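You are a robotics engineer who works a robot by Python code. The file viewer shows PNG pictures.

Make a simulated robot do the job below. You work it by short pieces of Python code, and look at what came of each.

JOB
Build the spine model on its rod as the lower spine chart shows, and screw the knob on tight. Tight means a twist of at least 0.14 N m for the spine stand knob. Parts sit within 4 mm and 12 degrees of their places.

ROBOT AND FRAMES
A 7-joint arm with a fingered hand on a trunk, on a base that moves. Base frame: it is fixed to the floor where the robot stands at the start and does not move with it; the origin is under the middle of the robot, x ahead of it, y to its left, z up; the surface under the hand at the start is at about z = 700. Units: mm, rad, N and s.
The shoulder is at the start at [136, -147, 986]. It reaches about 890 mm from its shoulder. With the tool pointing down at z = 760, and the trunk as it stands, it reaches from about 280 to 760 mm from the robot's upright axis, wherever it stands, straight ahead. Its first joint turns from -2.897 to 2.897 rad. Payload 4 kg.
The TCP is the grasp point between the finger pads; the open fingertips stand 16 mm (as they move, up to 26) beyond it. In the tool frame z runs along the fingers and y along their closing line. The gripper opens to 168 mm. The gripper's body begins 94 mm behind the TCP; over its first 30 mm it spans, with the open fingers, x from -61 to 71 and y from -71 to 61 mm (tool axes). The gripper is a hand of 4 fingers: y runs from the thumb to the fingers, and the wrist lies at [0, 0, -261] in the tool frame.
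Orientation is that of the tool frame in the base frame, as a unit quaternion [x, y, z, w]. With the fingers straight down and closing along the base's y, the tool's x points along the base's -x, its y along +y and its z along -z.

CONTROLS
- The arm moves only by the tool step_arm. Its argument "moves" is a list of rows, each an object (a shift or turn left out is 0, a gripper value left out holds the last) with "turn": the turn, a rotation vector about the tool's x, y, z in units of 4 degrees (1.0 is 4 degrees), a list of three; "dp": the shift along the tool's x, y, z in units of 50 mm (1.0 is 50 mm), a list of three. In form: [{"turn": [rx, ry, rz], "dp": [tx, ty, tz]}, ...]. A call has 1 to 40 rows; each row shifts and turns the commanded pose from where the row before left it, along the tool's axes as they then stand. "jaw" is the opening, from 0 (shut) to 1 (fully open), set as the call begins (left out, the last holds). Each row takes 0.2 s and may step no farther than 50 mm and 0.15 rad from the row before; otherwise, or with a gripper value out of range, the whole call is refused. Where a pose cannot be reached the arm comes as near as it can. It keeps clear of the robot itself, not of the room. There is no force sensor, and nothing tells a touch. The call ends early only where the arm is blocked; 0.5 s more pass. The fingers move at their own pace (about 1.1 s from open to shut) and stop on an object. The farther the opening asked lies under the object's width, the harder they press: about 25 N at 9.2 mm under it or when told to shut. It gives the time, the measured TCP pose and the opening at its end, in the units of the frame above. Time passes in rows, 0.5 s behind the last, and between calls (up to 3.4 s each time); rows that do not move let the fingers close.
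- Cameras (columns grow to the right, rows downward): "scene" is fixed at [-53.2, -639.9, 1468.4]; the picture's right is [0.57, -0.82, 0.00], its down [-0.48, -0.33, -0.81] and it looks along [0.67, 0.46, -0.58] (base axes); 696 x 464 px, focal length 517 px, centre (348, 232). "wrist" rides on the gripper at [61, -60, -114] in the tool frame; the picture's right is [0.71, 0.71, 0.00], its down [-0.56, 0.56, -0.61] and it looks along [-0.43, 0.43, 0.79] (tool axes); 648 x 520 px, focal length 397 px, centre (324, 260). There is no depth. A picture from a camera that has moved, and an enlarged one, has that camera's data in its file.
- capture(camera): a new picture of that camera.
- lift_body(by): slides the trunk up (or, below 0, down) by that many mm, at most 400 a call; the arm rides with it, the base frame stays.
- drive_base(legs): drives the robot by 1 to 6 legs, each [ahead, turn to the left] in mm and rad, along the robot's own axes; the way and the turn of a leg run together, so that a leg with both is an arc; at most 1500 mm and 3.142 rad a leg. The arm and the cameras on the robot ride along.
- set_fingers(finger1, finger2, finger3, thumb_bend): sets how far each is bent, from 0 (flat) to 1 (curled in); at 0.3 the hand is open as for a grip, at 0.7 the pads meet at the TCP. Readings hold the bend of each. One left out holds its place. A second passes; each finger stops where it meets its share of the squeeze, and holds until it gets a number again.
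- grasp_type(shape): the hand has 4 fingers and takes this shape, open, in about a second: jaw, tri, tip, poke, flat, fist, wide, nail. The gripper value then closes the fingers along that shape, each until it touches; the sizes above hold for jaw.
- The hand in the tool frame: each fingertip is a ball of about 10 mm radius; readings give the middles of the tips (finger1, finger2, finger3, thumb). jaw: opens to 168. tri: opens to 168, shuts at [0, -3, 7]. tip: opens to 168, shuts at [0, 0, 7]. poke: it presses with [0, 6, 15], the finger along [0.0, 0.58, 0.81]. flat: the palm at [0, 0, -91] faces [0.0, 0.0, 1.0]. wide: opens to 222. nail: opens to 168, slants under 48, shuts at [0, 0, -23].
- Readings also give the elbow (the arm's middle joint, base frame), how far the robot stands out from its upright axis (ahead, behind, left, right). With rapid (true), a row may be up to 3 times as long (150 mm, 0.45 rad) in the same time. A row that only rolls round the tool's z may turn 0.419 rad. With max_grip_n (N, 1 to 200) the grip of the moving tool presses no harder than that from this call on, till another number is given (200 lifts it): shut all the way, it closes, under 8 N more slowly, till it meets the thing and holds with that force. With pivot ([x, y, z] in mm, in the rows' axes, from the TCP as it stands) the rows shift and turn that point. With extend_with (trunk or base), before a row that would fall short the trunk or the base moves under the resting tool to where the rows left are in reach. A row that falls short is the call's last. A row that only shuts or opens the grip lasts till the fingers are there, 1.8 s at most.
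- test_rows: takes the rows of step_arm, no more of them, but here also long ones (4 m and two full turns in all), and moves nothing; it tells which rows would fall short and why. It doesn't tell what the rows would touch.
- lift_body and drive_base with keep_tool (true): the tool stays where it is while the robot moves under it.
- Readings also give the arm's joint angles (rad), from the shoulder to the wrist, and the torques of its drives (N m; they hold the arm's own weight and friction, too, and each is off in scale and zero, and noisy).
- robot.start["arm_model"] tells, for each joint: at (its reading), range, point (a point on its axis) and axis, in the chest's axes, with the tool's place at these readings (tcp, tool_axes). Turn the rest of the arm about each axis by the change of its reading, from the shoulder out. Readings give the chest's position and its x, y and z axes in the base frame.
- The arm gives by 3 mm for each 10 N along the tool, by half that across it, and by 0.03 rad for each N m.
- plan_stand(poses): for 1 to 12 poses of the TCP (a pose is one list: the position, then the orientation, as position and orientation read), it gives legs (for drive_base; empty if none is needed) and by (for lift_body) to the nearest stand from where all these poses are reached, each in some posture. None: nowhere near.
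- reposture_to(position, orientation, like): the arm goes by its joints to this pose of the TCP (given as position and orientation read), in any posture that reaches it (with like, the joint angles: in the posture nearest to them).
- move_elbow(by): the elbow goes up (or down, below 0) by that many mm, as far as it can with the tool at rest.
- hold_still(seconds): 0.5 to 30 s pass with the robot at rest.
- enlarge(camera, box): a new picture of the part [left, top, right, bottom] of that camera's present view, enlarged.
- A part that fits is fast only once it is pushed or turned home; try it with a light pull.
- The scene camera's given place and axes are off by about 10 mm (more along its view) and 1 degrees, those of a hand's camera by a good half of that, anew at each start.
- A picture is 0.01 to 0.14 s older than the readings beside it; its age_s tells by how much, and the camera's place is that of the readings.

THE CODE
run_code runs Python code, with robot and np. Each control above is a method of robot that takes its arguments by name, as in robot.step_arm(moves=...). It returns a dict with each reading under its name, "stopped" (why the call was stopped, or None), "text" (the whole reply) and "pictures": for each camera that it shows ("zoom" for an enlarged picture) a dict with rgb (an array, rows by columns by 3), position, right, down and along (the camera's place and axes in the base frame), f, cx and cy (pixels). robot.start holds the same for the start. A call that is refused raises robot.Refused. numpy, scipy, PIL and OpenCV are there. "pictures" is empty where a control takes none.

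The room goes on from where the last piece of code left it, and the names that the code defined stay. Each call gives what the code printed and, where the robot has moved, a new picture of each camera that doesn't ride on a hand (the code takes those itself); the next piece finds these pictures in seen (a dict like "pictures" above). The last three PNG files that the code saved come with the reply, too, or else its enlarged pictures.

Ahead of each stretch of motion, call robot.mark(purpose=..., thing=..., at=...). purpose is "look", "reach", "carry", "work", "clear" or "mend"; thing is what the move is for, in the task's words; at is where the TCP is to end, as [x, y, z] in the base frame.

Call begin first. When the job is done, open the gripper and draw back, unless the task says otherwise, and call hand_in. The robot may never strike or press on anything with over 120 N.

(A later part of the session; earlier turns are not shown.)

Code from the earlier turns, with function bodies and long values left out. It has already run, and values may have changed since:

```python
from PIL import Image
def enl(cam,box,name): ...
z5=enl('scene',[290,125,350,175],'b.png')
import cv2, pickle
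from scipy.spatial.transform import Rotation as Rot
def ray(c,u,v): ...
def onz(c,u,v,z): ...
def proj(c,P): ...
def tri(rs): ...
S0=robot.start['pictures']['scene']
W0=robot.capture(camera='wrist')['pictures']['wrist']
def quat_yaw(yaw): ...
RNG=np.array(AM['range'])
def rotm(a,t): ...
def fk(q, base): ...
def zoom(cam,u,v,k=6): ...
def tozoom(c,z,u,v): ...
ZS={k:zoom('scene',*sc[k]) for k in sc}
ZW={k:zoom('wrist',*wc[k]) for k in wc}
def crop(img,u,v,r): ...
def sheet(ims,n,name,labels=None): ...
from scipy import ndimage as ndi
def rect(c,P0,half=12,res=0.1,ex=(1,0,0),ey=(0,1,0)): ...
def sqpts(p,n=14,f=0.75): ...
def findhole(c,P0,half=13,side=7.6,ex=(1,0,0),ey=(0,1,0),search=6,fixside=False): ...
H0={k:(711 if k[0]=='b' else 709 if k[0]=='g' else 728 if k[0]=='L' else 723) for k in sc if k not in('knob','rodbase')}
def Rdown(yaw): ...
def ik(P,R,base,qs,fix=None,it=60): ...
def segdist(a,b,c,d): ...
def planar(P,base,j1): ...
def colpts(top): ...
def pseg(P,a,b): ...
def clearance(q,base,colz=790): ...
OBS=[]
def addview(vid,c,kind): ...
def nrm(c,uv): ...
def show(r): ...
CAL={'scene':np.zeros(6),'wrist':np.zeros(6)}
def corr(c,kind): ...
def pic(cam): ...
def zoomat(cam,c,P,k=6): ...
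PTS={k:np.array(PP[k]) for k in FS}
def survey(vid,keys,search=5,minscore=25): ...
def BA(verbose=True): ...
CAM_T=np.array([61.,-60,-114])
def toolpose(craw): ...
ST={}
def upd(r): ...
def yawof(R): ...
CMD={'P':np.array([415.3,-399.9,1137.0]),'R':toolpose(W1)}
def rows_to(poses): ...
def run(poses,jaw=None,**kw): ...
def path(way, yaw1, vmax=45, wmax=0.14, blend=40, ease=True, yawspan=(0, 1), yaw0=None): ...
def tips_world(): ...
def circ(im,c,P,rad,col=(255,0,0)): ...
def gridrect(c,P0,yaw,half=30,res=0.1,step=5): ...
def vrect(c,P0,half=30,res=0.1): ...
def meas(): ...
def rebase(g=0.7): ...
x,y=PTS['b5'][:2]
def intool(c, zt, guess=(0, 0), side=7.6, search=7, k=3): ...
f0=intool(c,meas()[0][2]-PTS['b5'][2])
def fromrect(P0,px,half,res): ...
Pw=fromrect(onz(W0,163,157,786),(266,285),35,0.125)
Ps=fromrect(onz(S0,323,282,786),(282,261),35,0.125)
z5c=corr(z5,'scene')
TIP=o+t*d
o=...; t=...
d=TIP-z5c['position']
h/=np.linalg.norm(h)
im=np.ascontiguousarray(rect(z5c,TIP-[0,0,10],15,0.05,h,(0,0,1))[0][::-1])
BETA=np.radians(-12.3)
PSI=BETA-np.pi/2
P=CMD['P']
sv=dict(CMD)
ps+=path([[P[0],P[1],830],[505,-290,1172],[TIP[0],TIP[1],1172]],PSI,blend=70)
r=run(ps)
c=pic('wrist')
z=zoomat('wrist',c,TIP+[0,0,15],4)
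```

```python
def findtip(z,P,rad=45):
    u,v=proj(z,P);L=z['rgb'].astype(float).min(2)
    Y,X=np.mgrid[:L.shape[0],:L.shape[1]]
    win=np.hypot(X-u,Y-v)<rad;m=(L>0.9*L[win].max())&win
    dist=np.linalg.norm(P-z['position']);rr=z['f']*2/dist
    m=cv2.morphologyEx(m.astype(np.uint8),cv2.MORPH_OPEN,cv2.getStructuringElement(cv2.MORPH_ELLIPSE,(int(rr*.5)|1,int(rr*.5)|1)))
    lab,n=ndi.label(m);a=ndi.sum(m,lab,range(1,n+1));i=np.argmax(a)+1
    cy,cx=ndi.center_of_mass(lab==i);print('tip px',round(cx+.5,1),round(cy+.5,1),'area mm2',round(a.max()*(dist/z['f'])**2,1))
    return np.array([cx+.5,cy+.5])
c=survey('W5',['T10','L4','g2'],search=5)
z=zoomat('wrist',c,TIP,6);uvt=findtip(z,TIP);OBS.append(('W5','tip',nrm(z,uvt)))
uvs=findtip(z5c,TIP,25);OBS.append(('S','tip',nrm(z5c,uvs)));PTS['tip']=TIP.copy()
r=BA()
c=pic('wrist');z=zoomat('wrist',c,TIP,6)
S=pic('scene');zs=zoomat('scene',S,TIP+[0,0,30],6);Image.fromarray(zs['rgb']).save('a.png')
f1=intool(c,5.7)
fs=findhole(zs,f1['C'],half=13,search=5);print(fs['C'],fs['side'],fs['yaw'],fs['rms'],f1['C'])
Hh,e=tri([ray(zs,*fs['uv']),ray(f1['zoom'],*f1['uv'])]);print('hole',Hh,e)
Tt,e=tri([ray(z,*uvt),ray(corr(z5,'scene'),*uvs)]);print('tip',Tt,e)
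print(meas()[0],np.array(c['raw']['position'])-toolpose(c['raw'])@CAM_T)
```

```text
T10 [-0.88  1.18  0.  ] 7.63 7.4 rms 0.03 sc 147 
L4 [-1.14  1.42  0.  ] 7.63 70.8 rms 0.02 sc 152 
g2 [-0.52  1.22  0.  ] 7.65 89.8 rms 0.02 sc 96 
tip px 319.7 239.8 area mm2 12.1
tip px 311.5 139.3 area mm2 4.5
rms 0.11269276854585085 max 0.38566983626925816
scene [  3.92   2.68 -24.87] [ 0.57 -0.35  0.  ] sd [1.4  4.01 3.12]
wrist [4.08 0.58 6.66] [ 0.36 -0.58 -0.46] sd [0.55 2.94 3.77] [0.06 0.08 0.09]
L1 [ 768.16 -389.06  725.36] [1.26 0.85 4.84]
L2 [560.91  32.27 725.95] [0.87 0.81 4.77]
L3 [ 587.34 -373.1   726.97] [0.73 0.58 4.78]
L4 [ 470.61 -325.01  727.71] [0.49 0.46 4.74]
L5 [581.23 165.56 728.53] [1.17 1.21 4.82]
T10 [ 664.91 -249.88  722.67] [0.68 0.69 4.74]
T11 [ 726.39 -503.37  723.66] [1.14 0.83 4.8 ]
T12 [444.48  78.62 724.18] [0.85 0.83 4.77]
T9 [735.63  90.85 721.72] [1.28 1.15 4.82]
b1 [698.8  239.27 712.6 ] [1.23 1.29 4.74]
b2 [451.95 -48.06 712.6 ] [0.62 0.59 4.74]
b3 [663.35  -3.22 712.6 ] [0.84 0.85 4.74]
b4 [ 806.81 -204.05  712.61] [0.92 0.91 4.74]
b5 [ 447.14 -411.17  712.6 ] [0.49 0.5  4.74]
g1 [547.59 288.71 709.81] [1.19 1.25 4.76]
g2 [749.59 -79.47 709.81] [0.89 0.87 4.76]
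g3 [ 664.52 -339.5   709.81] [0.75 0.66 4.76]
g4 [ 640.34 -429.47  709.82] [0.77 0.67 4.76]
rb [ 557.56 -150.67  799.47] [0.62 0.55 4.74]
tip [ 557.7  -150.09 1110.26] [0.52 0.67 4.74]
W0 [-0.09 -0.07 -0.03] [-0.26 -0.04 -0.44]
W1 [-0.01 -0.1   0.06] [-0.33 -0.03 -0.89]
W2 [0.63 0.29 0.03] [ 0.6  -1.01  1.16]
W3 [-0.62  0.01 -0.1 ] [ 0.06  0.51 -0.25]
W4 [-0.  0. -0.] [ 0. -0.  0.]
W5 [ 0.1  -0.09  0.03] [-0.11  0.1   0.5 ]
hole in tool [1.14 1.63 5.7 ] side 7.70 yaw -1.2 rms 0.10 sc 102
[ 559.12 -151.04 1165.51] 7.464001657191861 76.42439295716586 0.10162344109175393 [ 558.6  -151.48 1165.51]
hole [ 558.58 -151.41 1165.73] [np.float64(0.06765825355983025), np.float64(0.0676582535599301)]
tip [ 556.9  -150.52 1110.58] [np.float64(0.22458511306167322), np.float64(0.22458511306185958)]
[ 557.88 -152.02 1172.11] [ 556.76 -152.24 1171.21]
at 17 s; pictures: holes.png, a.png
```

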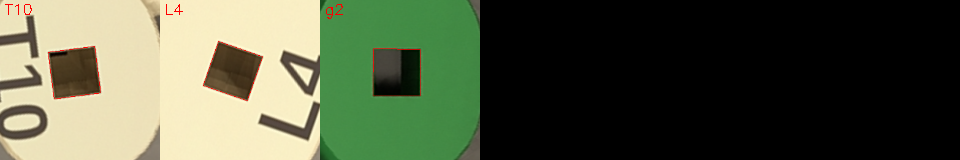

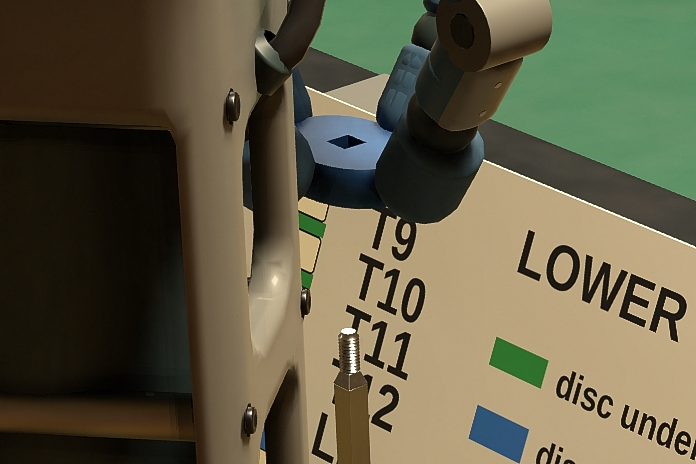

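```python
P=CMD['P']+np.r_[(Tt-Hh)[:2],0]
ps=[(P-[0,0,d],CMD['R']) for d in (18,34,41)]
r=run(ps);show(r)
c=pic('wrist');f1=intool(c,5.5);Image.fromarray(f1['zoom']['rgb']).save('b.png')
S=pic('scene');zs=zoomat('scene',S,TIP+[0,0,10],6);Image.fromarray(zs['rgb']).save('a.png')
fs=findhole(zs,f1['C'],half=13,search=5);print(fs['C'],fs['side'],fs['yaw'],fs['rms'],f1['C'])
Hh,e=tri([ray(zs,*fs['uv']),ray(f1['zoom'],*f1['uv'])]);print('hole',Hh,e,PTS['tip'])
```

```text
t 17.7 pos [ 556.6 -151.3 1130.8] err [ 0.43 -0.39 -0.2 ] rot(mrad) [ 1.25 -1.56 -0.7 ] w 34.2 q [ 0.43 -1.54 -0.11  1.71  0.    1.54  0.72] chest 1101.5
t 17.7 stop None pos [556.6, -151.3, 1130.8] q [0.779, 0.627, 0.001, 0.0] w 34.2
 joints [0.433, -1.541, -0.11, 1.714, 0.0, 1.536, 0.716] base [163.6, -115.9, -0.608] chest 1101.5 tq [0.27, 0.31, -7.34, -6.5, -0.08, 0.01, 0.03]
 bend [0.61, 0.63, 0.61, 0.63] tips [[29.1, -0.4, 7.2], [-0.3, 24.2, 6.6], [-29.1, -0.4, 6.1], [0.2, -23.9, 5.6]]
hole in tool [1.22 1.57 5.5 ] side 7.71 yaw -0.9 rms 0.11 sc 93
[ 557.2  -150.59 1124.57] 7.513831975760872 76.93684286734397 0.07356223396972 [ 556.44 -151.79 1124.57]
hole [ 556.2  -151.41 1125.15] [np.float64(0.02246287797662167), np.float64(0.022462877976657997)] [ 557.7  -150.09 1110.26]
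at 18 s; pictures: scene, b.png, a.png
```

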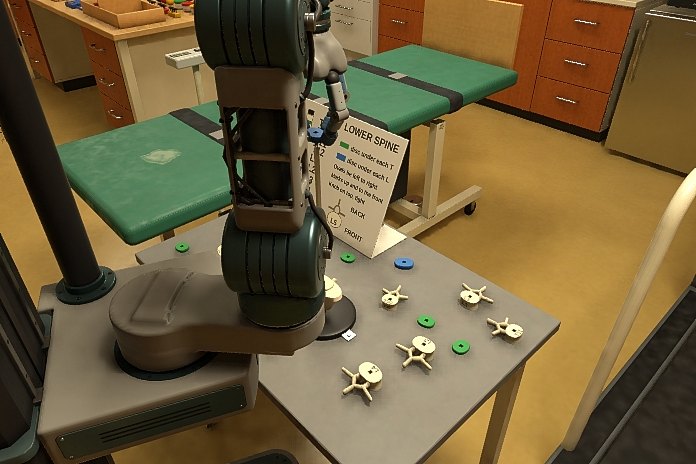

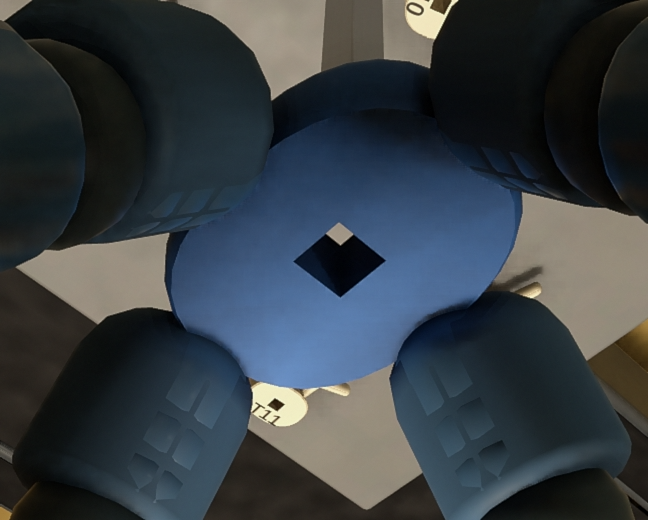

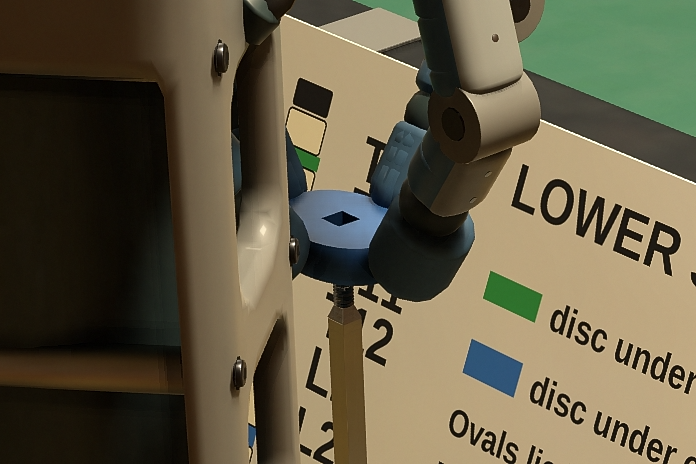

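```python
z=f1['zoom']
for dz in (40,50,60,70): print(dz,proj(z,Hh-[0,0,dz]))
row=z['rgb'][20:30].astype(float).mean((0,2));g_=np.gradient(row);print(300+np.argmin(g_[300:350])+.5,360+np.argmax(g_[360:400])+.5)
print(z['f']/np.linalg.norm(Hh-[0,0,60]-z['position']),z['right'])
print('scene',proj(zs,np.r_[Hh[:2],1110.3]),proj(zs,PTS['tip']),zs['right'])
```

```text
40 [344.45  99.67]
50 [345.41  68.31]
60 [346.3   39.61]
70 [347.11  13.25]
324.5 382.5
6.206850694520198 [ 0.84  0.54 -0.01]
scene [342.75 267.98] [342.29 265.09] [ 0.57 -0.82 -0.  ]
at 18 s; pictures: none, as the robot has not moved
```

```python
P=CMD['P']+[0.9,0.6,0]
ps=[(P-[0,0,d],CMD['R']) for d in (2,7,13,19,25,32,44,62,78,85)]
r=run(ps);show(r)
c=pic('wrist');Image.fromarray(zoomat('wrist',c,meas()[0]+[0,0,10],2)['rgb']).save('b.png')
S=pic('scene');zs=zoomat('scene',S,TIP+[0,0,-40],5);Image.fromarray(zs['rgb']).save('a.png')
```

```text
t 20.2 pos [ 557.6 -148.8 1045.4] err [ 0.53  1.51 -0.6 ] rot(mrad) [ 1.25 -1.56 -0.7 ] w 33.7 q [ 0.48 -1.59 -0.06  1.96  0.    1.24  0.72] chest 1101.5
t 20.2 stop None pos [557.6, -148.8, 1045.4] q [0.779, 0.627, 0.001, 0.0] w 33.7
 joints [0.48, -1.588, -0.056, 1.955, 0.0, 1.243, 0.717] base [163.6, -115.9, -0.608] chest 1101.5 tq [-0.45, 0.62, -7.58, -6.58, -0.06, -0.01, 0.01]
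 bend [0.61, 0.63, 0.61, 0.63] tips [[29.1, -0.4, 7.2], [-0.3, 24.2, 6.6], [-28.6, 0.4, 7.2], [0.2, -23.9, 5.6]]
at 20 s; pictures: scene, b.png, a.png
```

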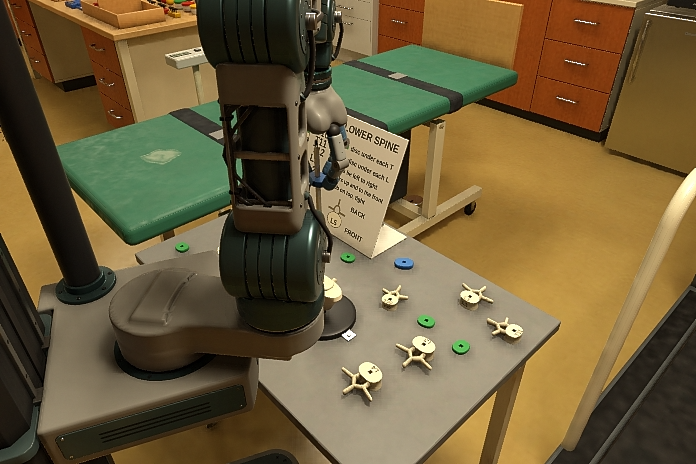

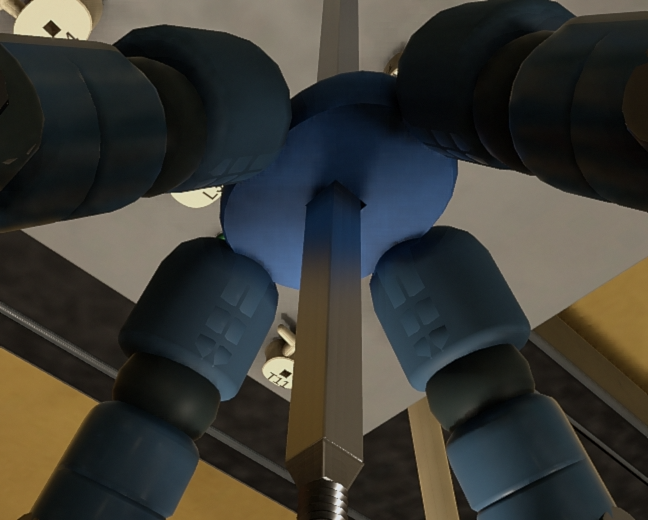

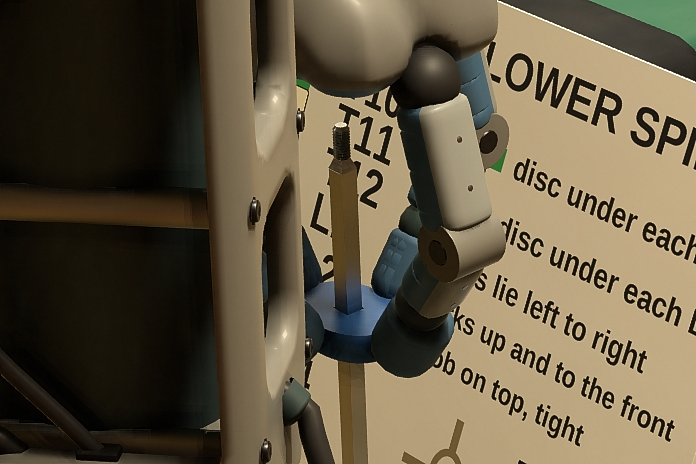

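```python
robot.mark(purpose='clear',thing='blue disc for L5',at=[float(TIP[0]),float(TIP[1]),1140.])
r=robot.grasp_type(shape='tri');upd(r);show(r)
c=pic('wrist');Image.fromarray(c['rgb']).save('a.png');Image.fromarray(zoomat('wrist',c,PTS['rb'],4)['rgb']).save('b.png')
# plan view of the vertebra bodies
ims=[];keys=['L5','L2','T12','T9']
YAW={'L5':-32.6,'L2':-18.3,'T12':-30.2,'T9':46.4,'T10':7.4,'L1':-11.6,'T11':82.4,'L3':170.0,'L4':160.9,'g1':-8.2,'b1':12.9,'b2':91.3,'b3':-38.2,'g2':0.0,'b4':26.6,'g3':3.4,'g4':75.8,'b5':-23.9}
for k in keys: ims.append(gridrect(corr(ZW[k],'wrist'),PTS[k],np.radians(YAW[k]),half=40,res=0.2))
for k in ['L3','L1','T11','T10']: ims.append(gridrect(corr(ZS[k],'scene'),PTS[k],np.radians(YAW[k]),half=40,res=0.2))
for k in ['g1','g2','b1','b3']: ims.append(gridrect(corr(ZW[k],'wrist'),PTS[k],np.radians(YAW[k]),half=40,res=0.2))
sheet(ims,4,'c.png',keys+['L3','L1','T11','T10','g1','g2','b1','b3'])
```

```text
t 21.1 stop None pos [557.6, -148.9, 1045.6] q [0.779, 0.627, 0.001, 0.0] w 165.7
 joints [0.48, -1.588, -0.058, 1.953, 0.0, 1.243, 0.717] base [163.6, -115.9, -0.608] chest 1101.5 tq [-0.05, 0.32, -7.59, -6.31, 0.0, -0.03, -0.01]
 bend [0.33, 0.33, 0.33, 0.3] tips [[87.2, 0.1, 9.2], [0.1, 87.7, 9.4], [-87.3, -0.3, 9.9], [0.7, -91.1, 7.0]]
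at 21 s; pictures: scene, a.png, b.png, c.png
```

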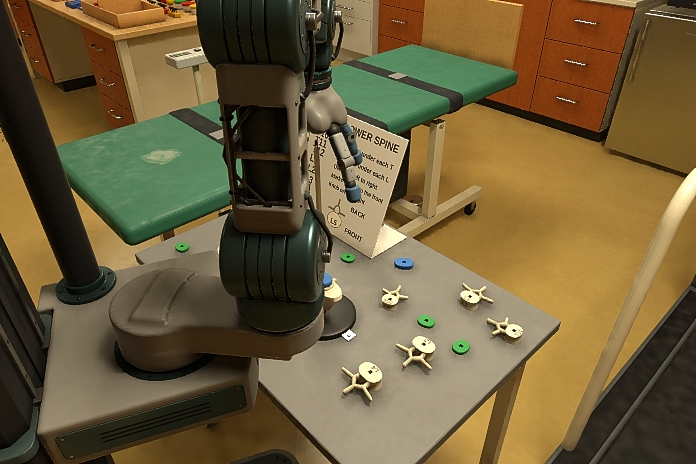

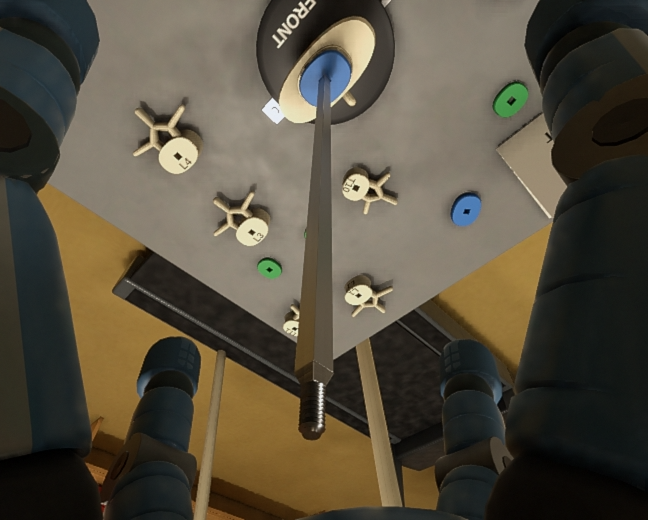

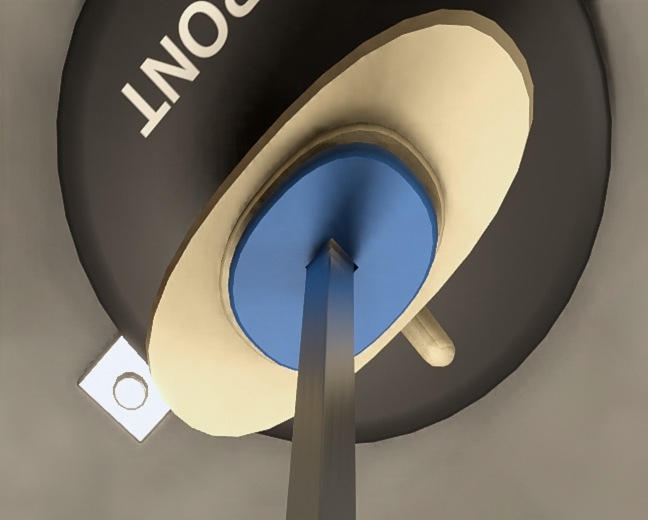

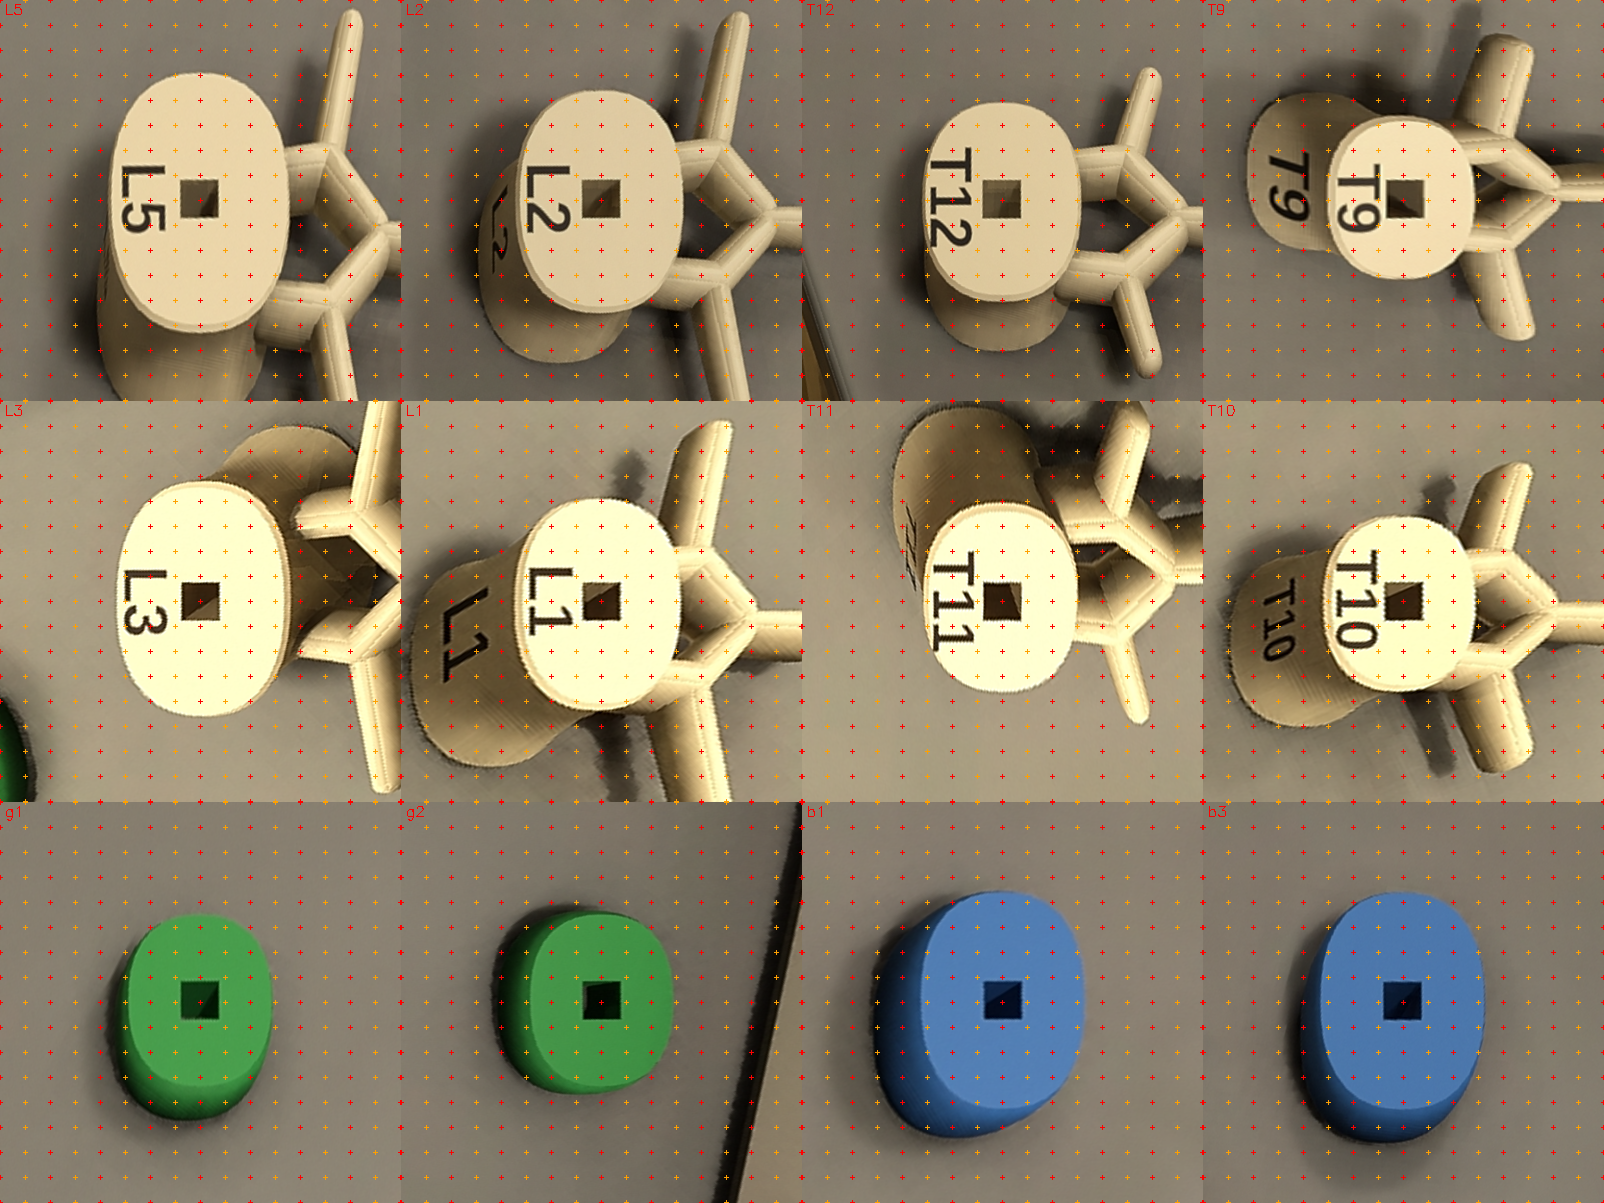

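```python
def simik(q,base,poses,W=np.ones(7),kn=0.0,qref=None,sub=3):
    q=np.array(q,float);out=[]
    _,_,P0,R0,_=fk(q,base)
    for P1,R1 in poses:
        rv=Rot.from_matrix(R1@R0.T).as_rotvec()
        for s in range(1,sub+1):
            P=P0+(P1-P0)*s/sub;R=Rot.from_rotvec(rv*s/sub).as_matrix()@R0
            for it in range(3):
                pts,axs,t,Rt,_=fk(q,base)
                e=np.r_[P-t,300*Rot.from_matrix(R@Rt.T).as_rotvec()]
                J=np.vstack([np.cross(axs,t-pts).T,300*axs.T]);w=W.copy()
                for _ in range(2):
                    Jw=J*w;Ji=Jw.T@np.linalg.inv(Jw@J.T+4*np.eye(6));dq=Ji@e
                    if it==0 and kn: dq=dq+(np.eye(7)-Ji@J)@(w*kn*(qref-q))/sub
                    bad=(q+dq<RNG[:,0])|(q+dq>RNG[:,1])
                    if not bad.any():break
                    w[bad]=0
                q=np.clip(q+dq,RNG[:,0],RNG[:,1])
        out.append(q.copy());P0,R0=P1,R1
    return np.array(out)
base=ST['base']
def mk(P0,y0,way,y1,**kw):
    sv=dict(CMD);CMD['P']=np.array(P0,float);CMD['R']=Rdown(np.radians(y0));p=path(way,np.radians(y1),**kw);CMD.update(sv);return p
LOG=[([1.094,-1.178,-0.293,1.861,-0.527,1.573,-0.96],mk([415.3,-399.9,1137],-34.8,[[431,-405,930]],-85),[0.778,-0.923,-0.22,2.559,-0.003,0.806,-0.546]),
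([0.778,-0.923,-0.22,2.559,-0.003,0.806,-0.546],mk([431,-405,930],-85,[[444,-410,800],[444,-410,753]],-113.9,yawspan=(0,.8)),[1.037,-1.274,0.621,2.368,0.003,0.15,0.049]),
([1.037,-1.274,0.621,2.368,0.003,0.15,0.049],mk([444,-410,753],-113.9,[[446.5,-412,719.5]],-113.9),[1.023,-1.257,0.763,2.316,0.003,0.061,0.044]),
([1.023,-1.255,0.771,2.313,0.002,0.056,0.042],mk([447,-412,718],-113.9,[[447,-412,830],[505,-290,1172],[558,-152,1172]],-102.3,blend=70),[0.394,-1.496,-0.103,1.562,0.0,1.681,0.71]),
([0.394,-1.496,-0.103,1.562,0.0,1.681,0.71],mk([558,-152,1172],-102.3,[[556.5,-151,1131]],-102.3),[0.433,-1.541,-0.11,1.714,0.0,1.536,0.716]),
([0.433,-1.541,-0.11,1.714,0.0,1.536,0.716],mk([556.5,-151,1131],-102.3,[[557.5,-150,1045.5]],-102.3),[0.48,-1.588,-0.056,1.955,0.0,1.243,0.717])]
for a,p,b in LOG: print(simik(a,base,p)[-1],np.array(b))
```

```text
[-0.27  0.94 -0.21  2.56  0.    0.8  -1.36] [ 0.78 -0.92 -0.22  2.56 -0.    0.81 -0.55]
[ 0.8  -0.97  0.6   2.5   0.    0.05 -0.02] [ 1.04 -1.27  0.62  2.37  0.    0.15  0.05]
[ 1.03 -1.26  0.77  2.31  0.    0.06  0.04] [ 1.02 -1.26  0.76  2.32  0.    0.06  0.04]
[ 0.38 -1.49 -0.11  1.57 -0.    1.68  0.71] [ 0.39 -1.5  -0.1   1.56  0.    1.68  0.71]
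[ 0.44 -1.55 -0.1   1.71  0.    1.53  0.72] [ 0.43 -1.54 -0.11  1.71  0.    1.54  0.72]
[ 0.49 -1.6  -0.04  1.94  0.    1.24  0.72] [ 0.48 -1.59 -0.06  1.96  0.    1.24  0.72]
at 21 s; pictures: none, as the robot has not moved
```

```python
TZ=701.3
S0c=corr(S0,'scene')
zc1=corr(robot.enlarge(camera='scene',box=[340,200,456,277])['pictures']['zoom'],'scene');Image.fromarray(zc1['rgb']).save('a.png')
CL=onz(S0c,274.5,196.5,TZ);CR=onz(S0c,372,258,TZ);ev=(CL-CR)/np.linalg.norm(CL-CR);eu=np.array([ev[1],-ev[0],0]);print(CL,CR,np.degrees(np.arctan2(eu[1],eu[0])),np.linalg.norm(CL-CR))
def onplane(c,uv,P,n):
    o,d=ray(c,*uv);return o+d*((P-o)@n)/(d@n)
TL=onplane(S0c,(298.5,95.5),CL,ev);TR=onplane(S0c,(410,140),CR,ev);print(TL,TR,np.degrees(np.arctan2((TL-CL)@eu,TL[2]-TZ)),np.degrees(np.arctan2((TR-CR)@eu,TR[2]-TZ)))
for k in ['g2','b4','T9','b1','b3']: print(k,'to chart foot',(CR-PTS[k])@eu,'along',(PTS[k]-CR)@ev)
```

```text
[873.08 269.25 701.3 ] [ 788.35 -124.76  701.3 ] -12.136702622543062 403.0205625815679
[980.61 246.13 978.22] [ 898.98 -148.55  980.16] 21.66282567009564 22.087524377396395
g2 to chart foot 47.416334408578884 along 36.126677703823226
b4 to chart foot -34.719509742247745 along -73.63359546299074
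T9 to chart foot 96.87049024703744 along 199.70391794372262
b1 to chart foot 164.08010740042312 along 337.06268180848446
b3 to chart foot 147.7574828498995 along 92.54343452895513
at 21 s; pictures: a.png
```

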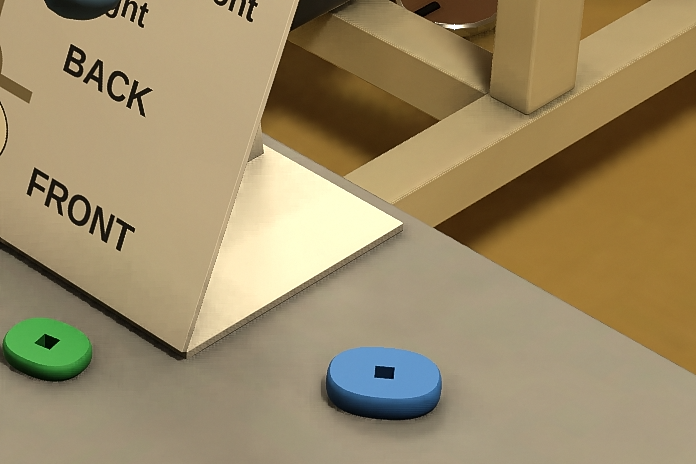

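```python
DIM={'L5':(51,36),'L4':(48.5,35),'L3':(46,34),'L2':(44,33),'L1':(41.5,32),'T12':(39,31),'T11':(37,30),'T10':(34.5,29),'T9':(32,28)}
for k in YAW:
    if k[0]=='b': DIM[k]=(46,35)
    if k[0]=='g': DIM[k]=(36.5,30.5)
TIP=PTS['tip'].copy();ROD=TIP[:2].copy();RTOP=TIP[2]
o,d=ray(corr(W0,'wrist'),273.3,69.5);PTS['knob']=onz(corr(W0,'wrist'),273.3,69.5,716)
STACK=['b5'];STACKZ=[PTS['rb'][2]+PTS['b5'][2]-TZ]
def partpts(k,C,beta):
    u=np.array([np.cos(beta),np.sin(beta),0]);v=np.array([-u[1],u[0],0]);w,dd=DIM[k];h=PTS[k][2]-TZ
    a=np.linspace(0,2*np.pi,16,endpoint=False);out=[C+u*dd/2*np.cos(t)+v*w/2*np.sin(t)-[0,0,z] for t in a for z in (0,h)]
    if k[0] in 'LT':
        ww=w/2+(21 if k[0]=='L' else 13);ub=dd/2+12
        for s in np.linspace(0,1,5):
            out+=[C+u*(ub+3*s)+v*ww*s*sg-[0,0,h*.3] for sg in(1,-1)]+[C+u*(ub+32*s)-[0,0,h*.3]]
    return np.array(out)
def obstacles(skip=()):
    O={}
    O['rod']=np.array([np.r_[ROD,z] for z in np.arange(RTOP,790,-6)])
    a=np.linspace(0,2*np.pi,24,endpoint=False);u=np.array([np.cos(BETA),np.sin(BETA),0]);v=np.array([-u[1],u[0],0])
    O['stand']=np.array([np.r_[ROD,717]+72*(u*np.cos(t)+v*np.sin(t)) for t in a]+[np.r_[ROD,795]+24*u*np.cos(t)+52*v*np.sin(t) for t in a]+[np.r_[ROD,785]+36*u])
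    O['column']=np.vstack([partpts(k,np.r_[ROD,z],BETA) for k,z in zip(STACK,STACKZ)])
    O['chart']=np.array([CR+(CL-CR)*s+(TR-CR)*t for s in np.linspace(0,1,41) for t in np.linspace(0,1,31)]+[CR+eu*s for s in range(0,130,10)])
    for k in DIM:
        if k not in STACK and k not in skip: O[k]=partpts(k,PTS[k],np.radians(YAW[k]))
    if 'knob' not in skip: O['knob']=np.array([PTS['knob']+15*np.array([np.cos(t),np.sin(t),0]) for t in a])
    return O
def handcaps(rt):
    C=[]
    for r_,d in zip(rt,[(1,0),(0,1),(-1,0),(0,-1)]):
        d=np.array(d+(0,),float);tp=d*r_+[0,0,6];kn=d*(0.45*r_+50)+[0,0,-38];bs=d*46+[0,0,-92]
        C+=[(tp,kn,12.5),(kn,bs,14),(bs+[0,0,-16],bs+[0,0,-25],24)]
    C+=[(np.array([30,-30,-135.]),np.array([64,-63,-122.]),18),(np.array([0,0,-135.]),np.array([0,0,-150.]),44)]
    return C
def check(poses,rt,skip=(),q=None,verbose=True):
    qs=simik(ST['q'] if q is None else q,ST['base'],poses);O=obstacles(skip);res={};H=handcaps(rt)
    for i,(qq,(P,R)) in enumerate(zip(qs,poses)):
        pts,axs,t,Rt,_=fk(qq,ST['base'])
        arm=[(pts[2],pts[3],65),(pts[3],pts[3],78),(pts[3],pts[4],62),(pts[4],pts[5],58),(pts[5],t-Rt[:,2]*150,55)]
        hand=[(P+R@a,P+R@b,r_) for a,b,r_ in H]
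        for nm,cs in(('arm',arm),('hand',hand)):
            for on,pp in O.items():
                if nm=='arm' and on not in('rod','column','chart'):continue
                if on in DIM and np.linalg.norm(pp[0]-P)>220: continue
                dd=min(pseg(pp,a,b)-r_ for a,b,r_ in cs)-(4 if on=='rod' else 0)
                if dd<res.get((nm,on),(1e9,))[0]: res[(nm,on)]=(round(dd),i)
        if np.linalg.norm(t-P)>2: res[('reach','short')]=(-round(np.linalg.norm(t-P)),i)
    if verbose: print(len(poses),'rows; end q',qs[-1],'j4',qs[:,3].min().round(2),qs[:,3].max().round(2),'j7',qs[:,6].min().round(2),qs[:,6].max().round(2),{f'{a}-{b}':v for (a,b),v in res.items() if v[0]<50})
    return qs,res
def grasp(k):
    b=np.radians(YAW[k]);w,dd=DIM[k];u=np.array([np.cos(b),np.sin(b),0])
    if k[0] in 'LT': return np.r_[(PTS[k]+u*(w-dd)/2*0.8)[:2],max(720.5,(PTS[k][2]+TZ)/2+7)],b-np.pi/2
    return np.r_[PTS[k][:2],717.8],b-np.pi/2
G,psi=grasp('L5');print(G,np.degrees(psi))
rebase(0.5)
P=CMD['P']
ps=path([[P[0],P[1],1160],[575,40,1150],[G[0],G[1],900],[G[0],G[1],768]],psi,blend=70,yawspan=(0.15,0.85))
print(np.array([p for p,_ in ps]))
check(ps,[46,94,46,46],skip=['L5']);print(robot.test_rows(moves=rows_to(ps))['text'])
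```

```text
[586.29 162.33 721.92] -122.60000000000001
[[ 557.26 -149.78 1070.25]
 [ 557.51 -147.02 1114.57]
 [ 559.9  -121.54 1149.28]
 [ 563.94  -78.25 1156.23]
 [ 568.08  -33.97 1153.9 ]
 [ 572.14    9.4  1145.72]
 [ 575.58   46.38 1121.84]
 [ 577.91   71.58 1085.47]
 [ 579.72   91.13 1045.5 ]
 [ 581.52  110.69 1005.53]
 [ 583.33  130.25  965.56]
 [ 584.89  147.22  924.46]
 [ 585.89  158.01  881.32]
 [ 586.28  162.19  837.02]
 [ 586.29  162.33  792.49]
 [ 586.29  162.33  768.  ]]
16 rows; end q [-0.13 -1.53  0.96  1.47  0.    0.71  1.61] j4 1.41 1.89 j7 0.72 1.61 {'hand-rod': (21, 2)}
every row is in reach
fingertips at the last pose, as now bent (base frame): [[638.0, 239.0, 761.0], [666.0, 111.0, 761.0], [538.0, 84.0, 761.0], [510.0, 212.0, 761.0]]
at 21 s; pictures: scene
```

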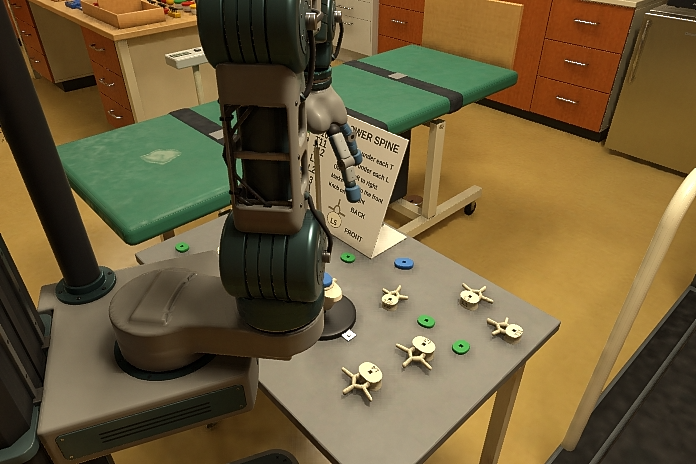

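```python
robot.mark(purpose='reach',thing='vertebra L5',at=[float(v) for v in G])
r=run(ps,jaw=69/168);show(r)
c=survey('W6',['L5','T9','b3','L2'],search=5);Image.fromarray(c['rgb']).save('a.png')
print(meas()[0],tips_world()[0])
```

```text
t 24.9 pos [587.7 162.  766.8] err [ 1.41 -0.33 -1.2 ] rot(mrad) [-2.72  0.79 -0.25] w 69.4 q [-0.21 -1.44  0.92  1.56 -0.    0.67  1.61] chest 1101.5
t 24.9 stop None pos [587.7, 162.0, 766.8] q [0.877, 0.48, -0.001, 0.001] w 69.4
 joints [-0.209, -1.438, 0.916, 1.56, -0.002, 0.667, 1.609] base [163.6, -115.9, -0.608] chest 1101.5 tq [0.25, -0.08, -15.7, -4.42, -0.02, -0.12, -0.04]
 bend [0.54, 0.53, 0.54, 0.53] tips [[44.6, -0.6, 7.2], [0.6, 44.6, 6.7], [-44.0, -0.9, 7.3], [0.6, -43.7, 7.2]]
L5 [1.42 2.02 0.  ] 7.67 57.6 rms 0.01 sc 127 
T9 [ 3.35 -1.53  0.  ] 7.15 33.7 rms 0.38 sc 0 REJ
b3 [0.93 2.54 0.  ] 7.62 51.6 rms 0.02 sc 130 
L2 [1.45 2.46 0.  ] 7.53 70.2 rms 0.32 sc 76 REJ
[586.4  161.54 767.22] [585.1  161.09 767.64]
at 25 s; pictures: scene, holes.png, a.png
```

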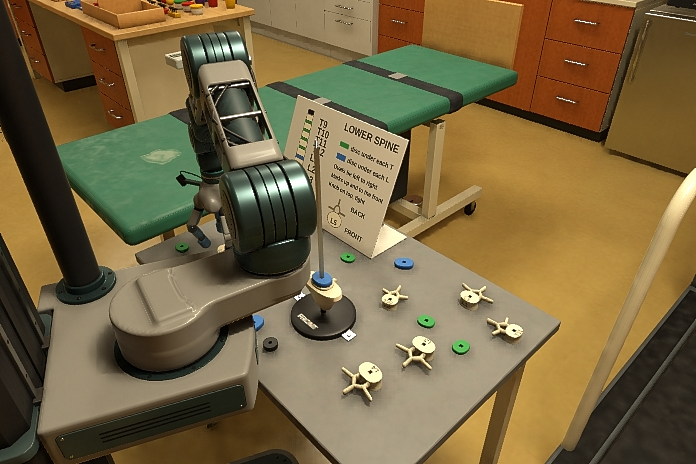

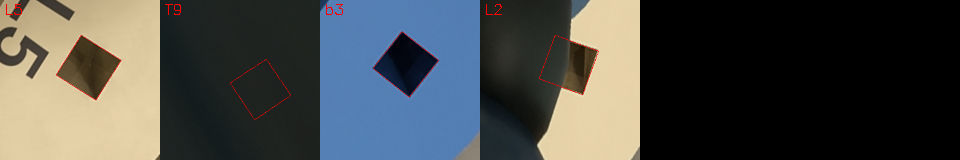

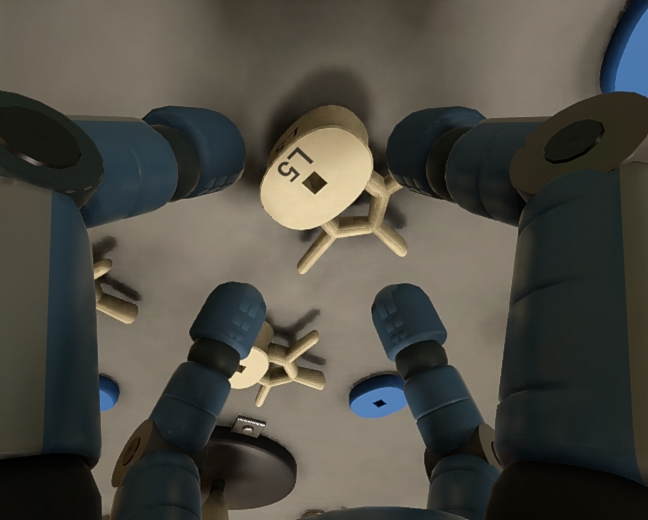

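```python
BIAS=np.array([1.0,1.4])
def aim(k,search=6):
    # from the hover picture: where the commanded TCP has to go for the grasp
    c=pic('wrist');Pm,R=meas()
    G,psi=grasp(k);want=Rdown(psi).T@(PTS[k]-G)
    g=R.T@(PTS[k]-Pm)
    f=intool(c,Pm[2]-PTS[k][2],guess=g[:2],search=search)
    ok=f['rms']<0.15 and abs(f['side']-7.65)<0.35
    d=R@np.r_[f['t'][:2]-want[:2]-BIAS,0]
    T=np.r_[CMD['P'][:2]+d[:2],G[2]+0.6*(CMD['P'][2]-Pm[2])]
    print('aim',k,T,'vs plan',G,'ok',ok);Image.fromarray(c['rgb']).save('a.png')
    return T,ok,f
T,ok,f=aim('L5')
r=robot.set_fingers(finger2=0.33);upd(r);show(r)
ps=path([T],psi,vmax=22,ease=False);ps[-1:]=[(T+[0,0,5],ps[-1][1]),ps[-1]]
r=run(ps);show(r)
c=pic('wrist');Image.fromarray(c['rgb']).save('a.png');f0=intool(c,meas()[0][2]-PTS['L5'][2],guess=(0,-5))
```

```text
hole in tool [ 4.36 -5.68 38.69] side 7.65 yaw -0.2 rms 0.01 sc 123
aim L5 [587.19 165.74 722.38] vs plan [586.29 162.33 721.92] ok True
t 26.2 stop None pos [587.8, 161.9, 766.8] q [0.877, 0.48, -0.001, 0.0] w 47.6
 joints [-0.206, -1.44, 0.915, 1.562, -0.002, 0.665, 1.607] base [163.6, -115.9, -0.608] chest 1101.4 tq [-0.12, 0.37, -15.9, -4.61, -0.02, -0.05, -0.01]
 bend [0.54, 0.41, 0.54, 0.53] tips [[44.6, -0.6, 7.2], [0.3, 70.3, 6.8], [-44.0, -0.9, 7.3], [0.6, -43.7, 7.2]]
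t 27.6 pos [587.8 164.9 722.5] err [ 0.61 -0.84  0.12] rot(mrad) [-0.96  1.75 -0.25] w 47.6 q [-0.21 -1.44  1.06  1.48  0.    0.6   1.61] chest 1102.2
t 27.6 stop None pos [587.8, 164.9, 722.5] q [0.877, 0.48, -0.001, 0.0] w 47.6
 joints [-0.211, -1.438, 1.061, 1.48, 0.0, 0.6, 1.611] base [163.6, -115.9, -0.608] chest 1102.2 tq [0.28, 0.13, -16.61, -4.11, -0.02, -0.14, -0.01]
 bend [0.54, 0.37, 0.54, 0.53] tips [[44.6, -0.6, 7.2], [0.2, 79.4, 6.3], [-44.0, -0.9, 7.3], [0.6, -43.7, 7.2]]
hole in tool [ 0.68 -4.6  -6.58] side 7.67 yaw -0.2 rms 0.00 sc 91
at 28 s; pictures: scene, a.png
```

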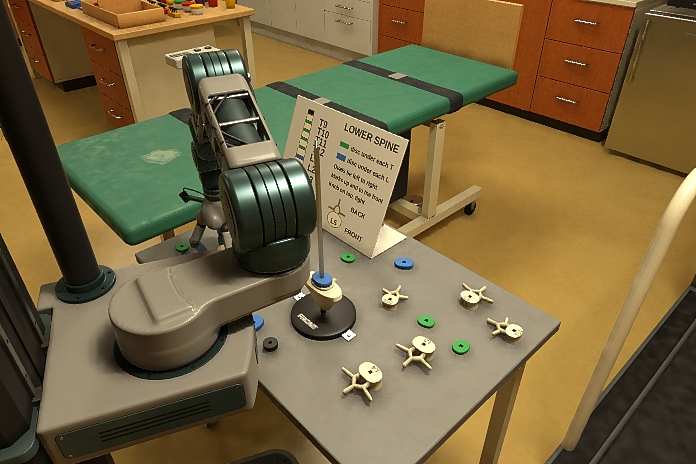

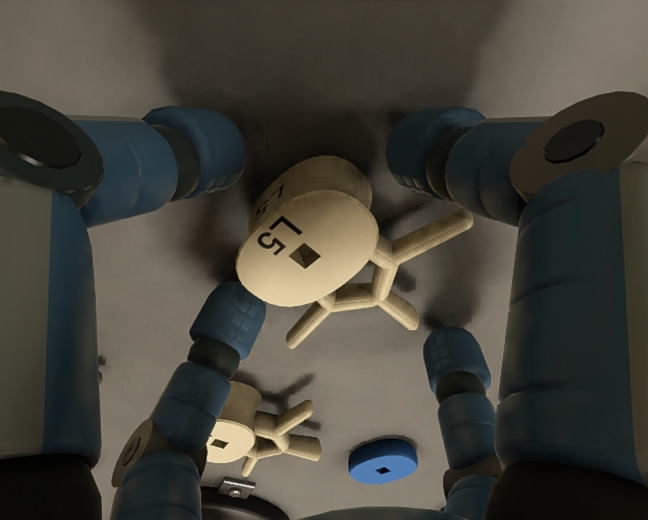

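```python
r=robot.set_fingers(finger1=0.68,finger3=0.68,thumb_bend=0.68);upd(r);show(r)
c=pic('wrist');Image.fromarray(c['rgb']).save('a.png');f1=intool(c,f0['t'][2],guess=(0,-5))
```

```text
t 28.9 stop None pos [587.8, 164.9, 722.6] q [0.877, 0.48, -0.001, 0.0] w 25.3
 joints [-0.211, -1.438, 1.061, 1.48, -0.002, 0.6, 1.611] base [163.6, -115.9, -0.608] chest 1102.2 tq [-0.06, 0.39, -16.28, -4.39, 0.03, -0.07, -0.01]
 bend [0.57, 0.33, 0.58, 0.66] tips [[33.9, -0.5, 10.9], [-0.3, 87.8, 7.0], [-34.0, 0.5, 10.9], [-0.4, -20.9, 9.5]]
hole in tool [-0.12  2.27 -6.58] side 7.68 yaw 37.0 rms 0.45 sc 46
at 29 s; pictures: scene, a.png
```

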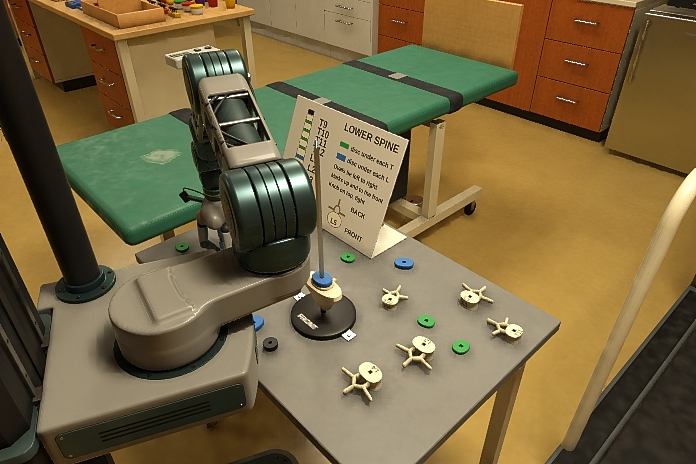

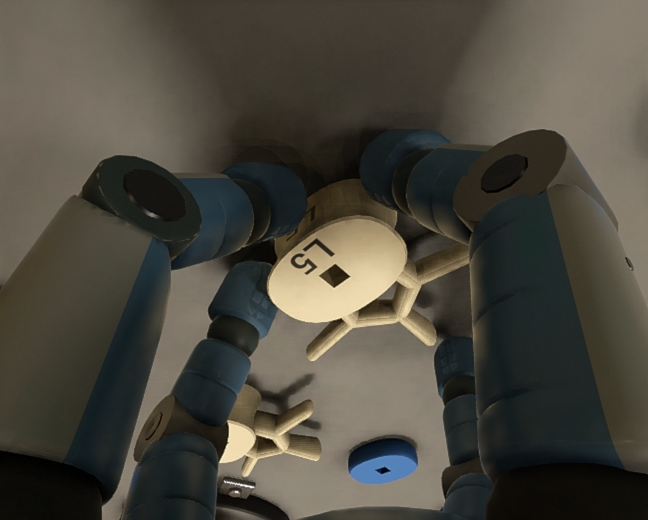

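```python
f1=intool(c,f0['t'][2],guess=(0,6))
Pm,R=meas();z=zoomat('wrist',c,Pm+R@np.array([0,12,0]),2.2);Image.fromarray(z['rgb']).save('a.png')
a=gridrect(f0['zoom'],f0['C'],np.radians(YAW['L5']),half=30,res=0.1);b=gridrect(z,f1['C'],np.radians(YAW['L5']),half=30,res=0.1)
sheet([a,b],2,'b.png')
r=robot.capture(camera='wrist');print(r['text'])
```

```text
hole in tool [ 2.38 13.69 -6.58] side 7.63 yaw 6.5 rms 0.01 sc 77
taken
at 29 s; pictures: a.png, b.png
```

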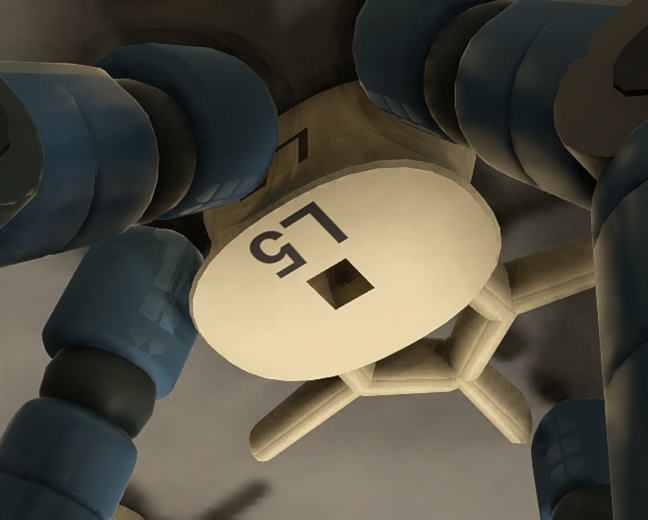

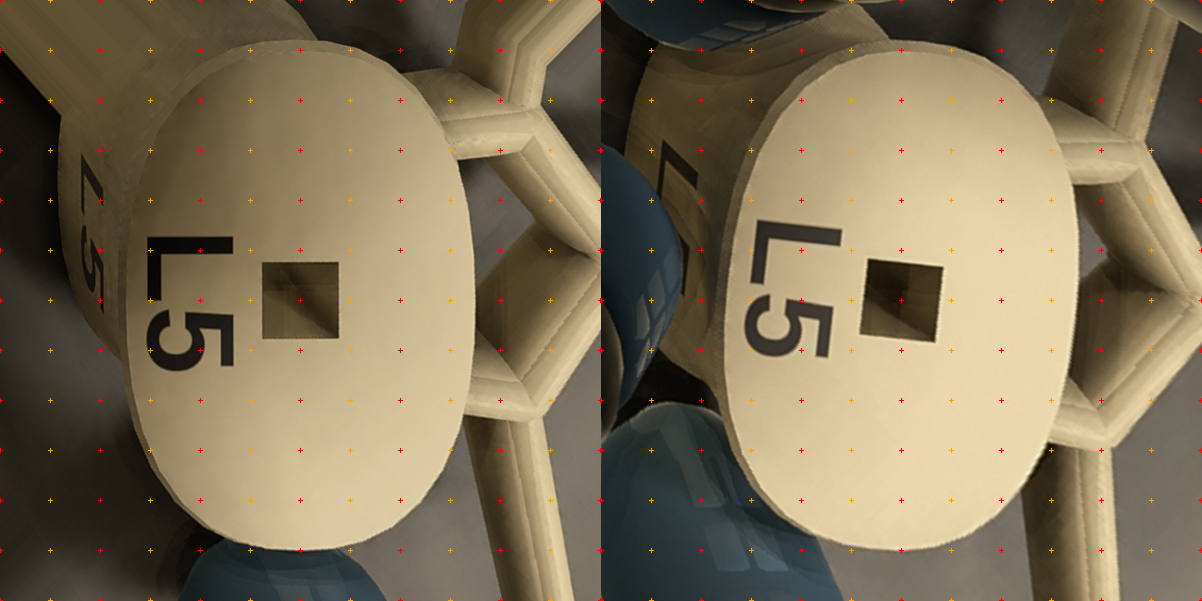

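```python
t=robot.test_rows(moves=[{'dp':[0,0,0]}]);tp=np.array(t['fingertips at the last pose, as now bent (base frame)'])
print((tp-ST['P'])@ST['R'])
print(ST['r']['text'])
c=pic('wrist');im=c['rgb'].copy();Pm,R,T_=tips_world()
for t in T_: circ(im,c,t,10)
Image.fromarray(cv2.resize(np.clip(im*1.6,0,255).astype(np.uint8),None,fx=1.6,fy=1.6,interpolation=cv2.INTER_CUBIC)).save('b.png')
S=pic('scene');Image.fromarray(zoomat('scene',S,Pm+[0,0,30],6)['rgb']).save('a.png')
```

```text
[[ 30.43   0.97  11.55]
 [  1.04  88.63   7.51]
 [-30.31   0.66  11.65]
 [  0.71 -12.07   7.61]]
time: 28.9
position: [587.8, 164.9, 722.6]
orientation: [0.877, 0.48, -0.001, 0.0]
grip_width: 25.3
shape: fingers
bend: [0.57, 0.33, 0.58, 0.66]
fingertips: [[33.9, -0.5, 10.9], [-0.3, 87.8, 7.0], [-34.0, 0.5, 10.9], [-0.4, -20.9, 9.5]]
joint angles: [-0.211, -1.438, 1.061, 1.48, -0.002, 0.6, 1.611]
joint torques: [-0.06, 0.39, -16.28, -4.39, 0.03, -0.07, -0.01]
elbow: [495.5, -1.2, 1201.5]
trunk travel left (down, up): [-585.0, 5.0]
robot x, y, heading: [163.6, -115.9, -0.608]
stands out: [286.0, 255.0, 553.0, 267.0]
chest position: [164.2, -114.3, 1102.2]
chest axes: [[0.8204, -0.5718, 0.0], [0.5718, 0.8204, -0.0002], [0.0001, 0.0002, 1.0]]
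at 29 s; pictures: scene, b.png, a.png
```

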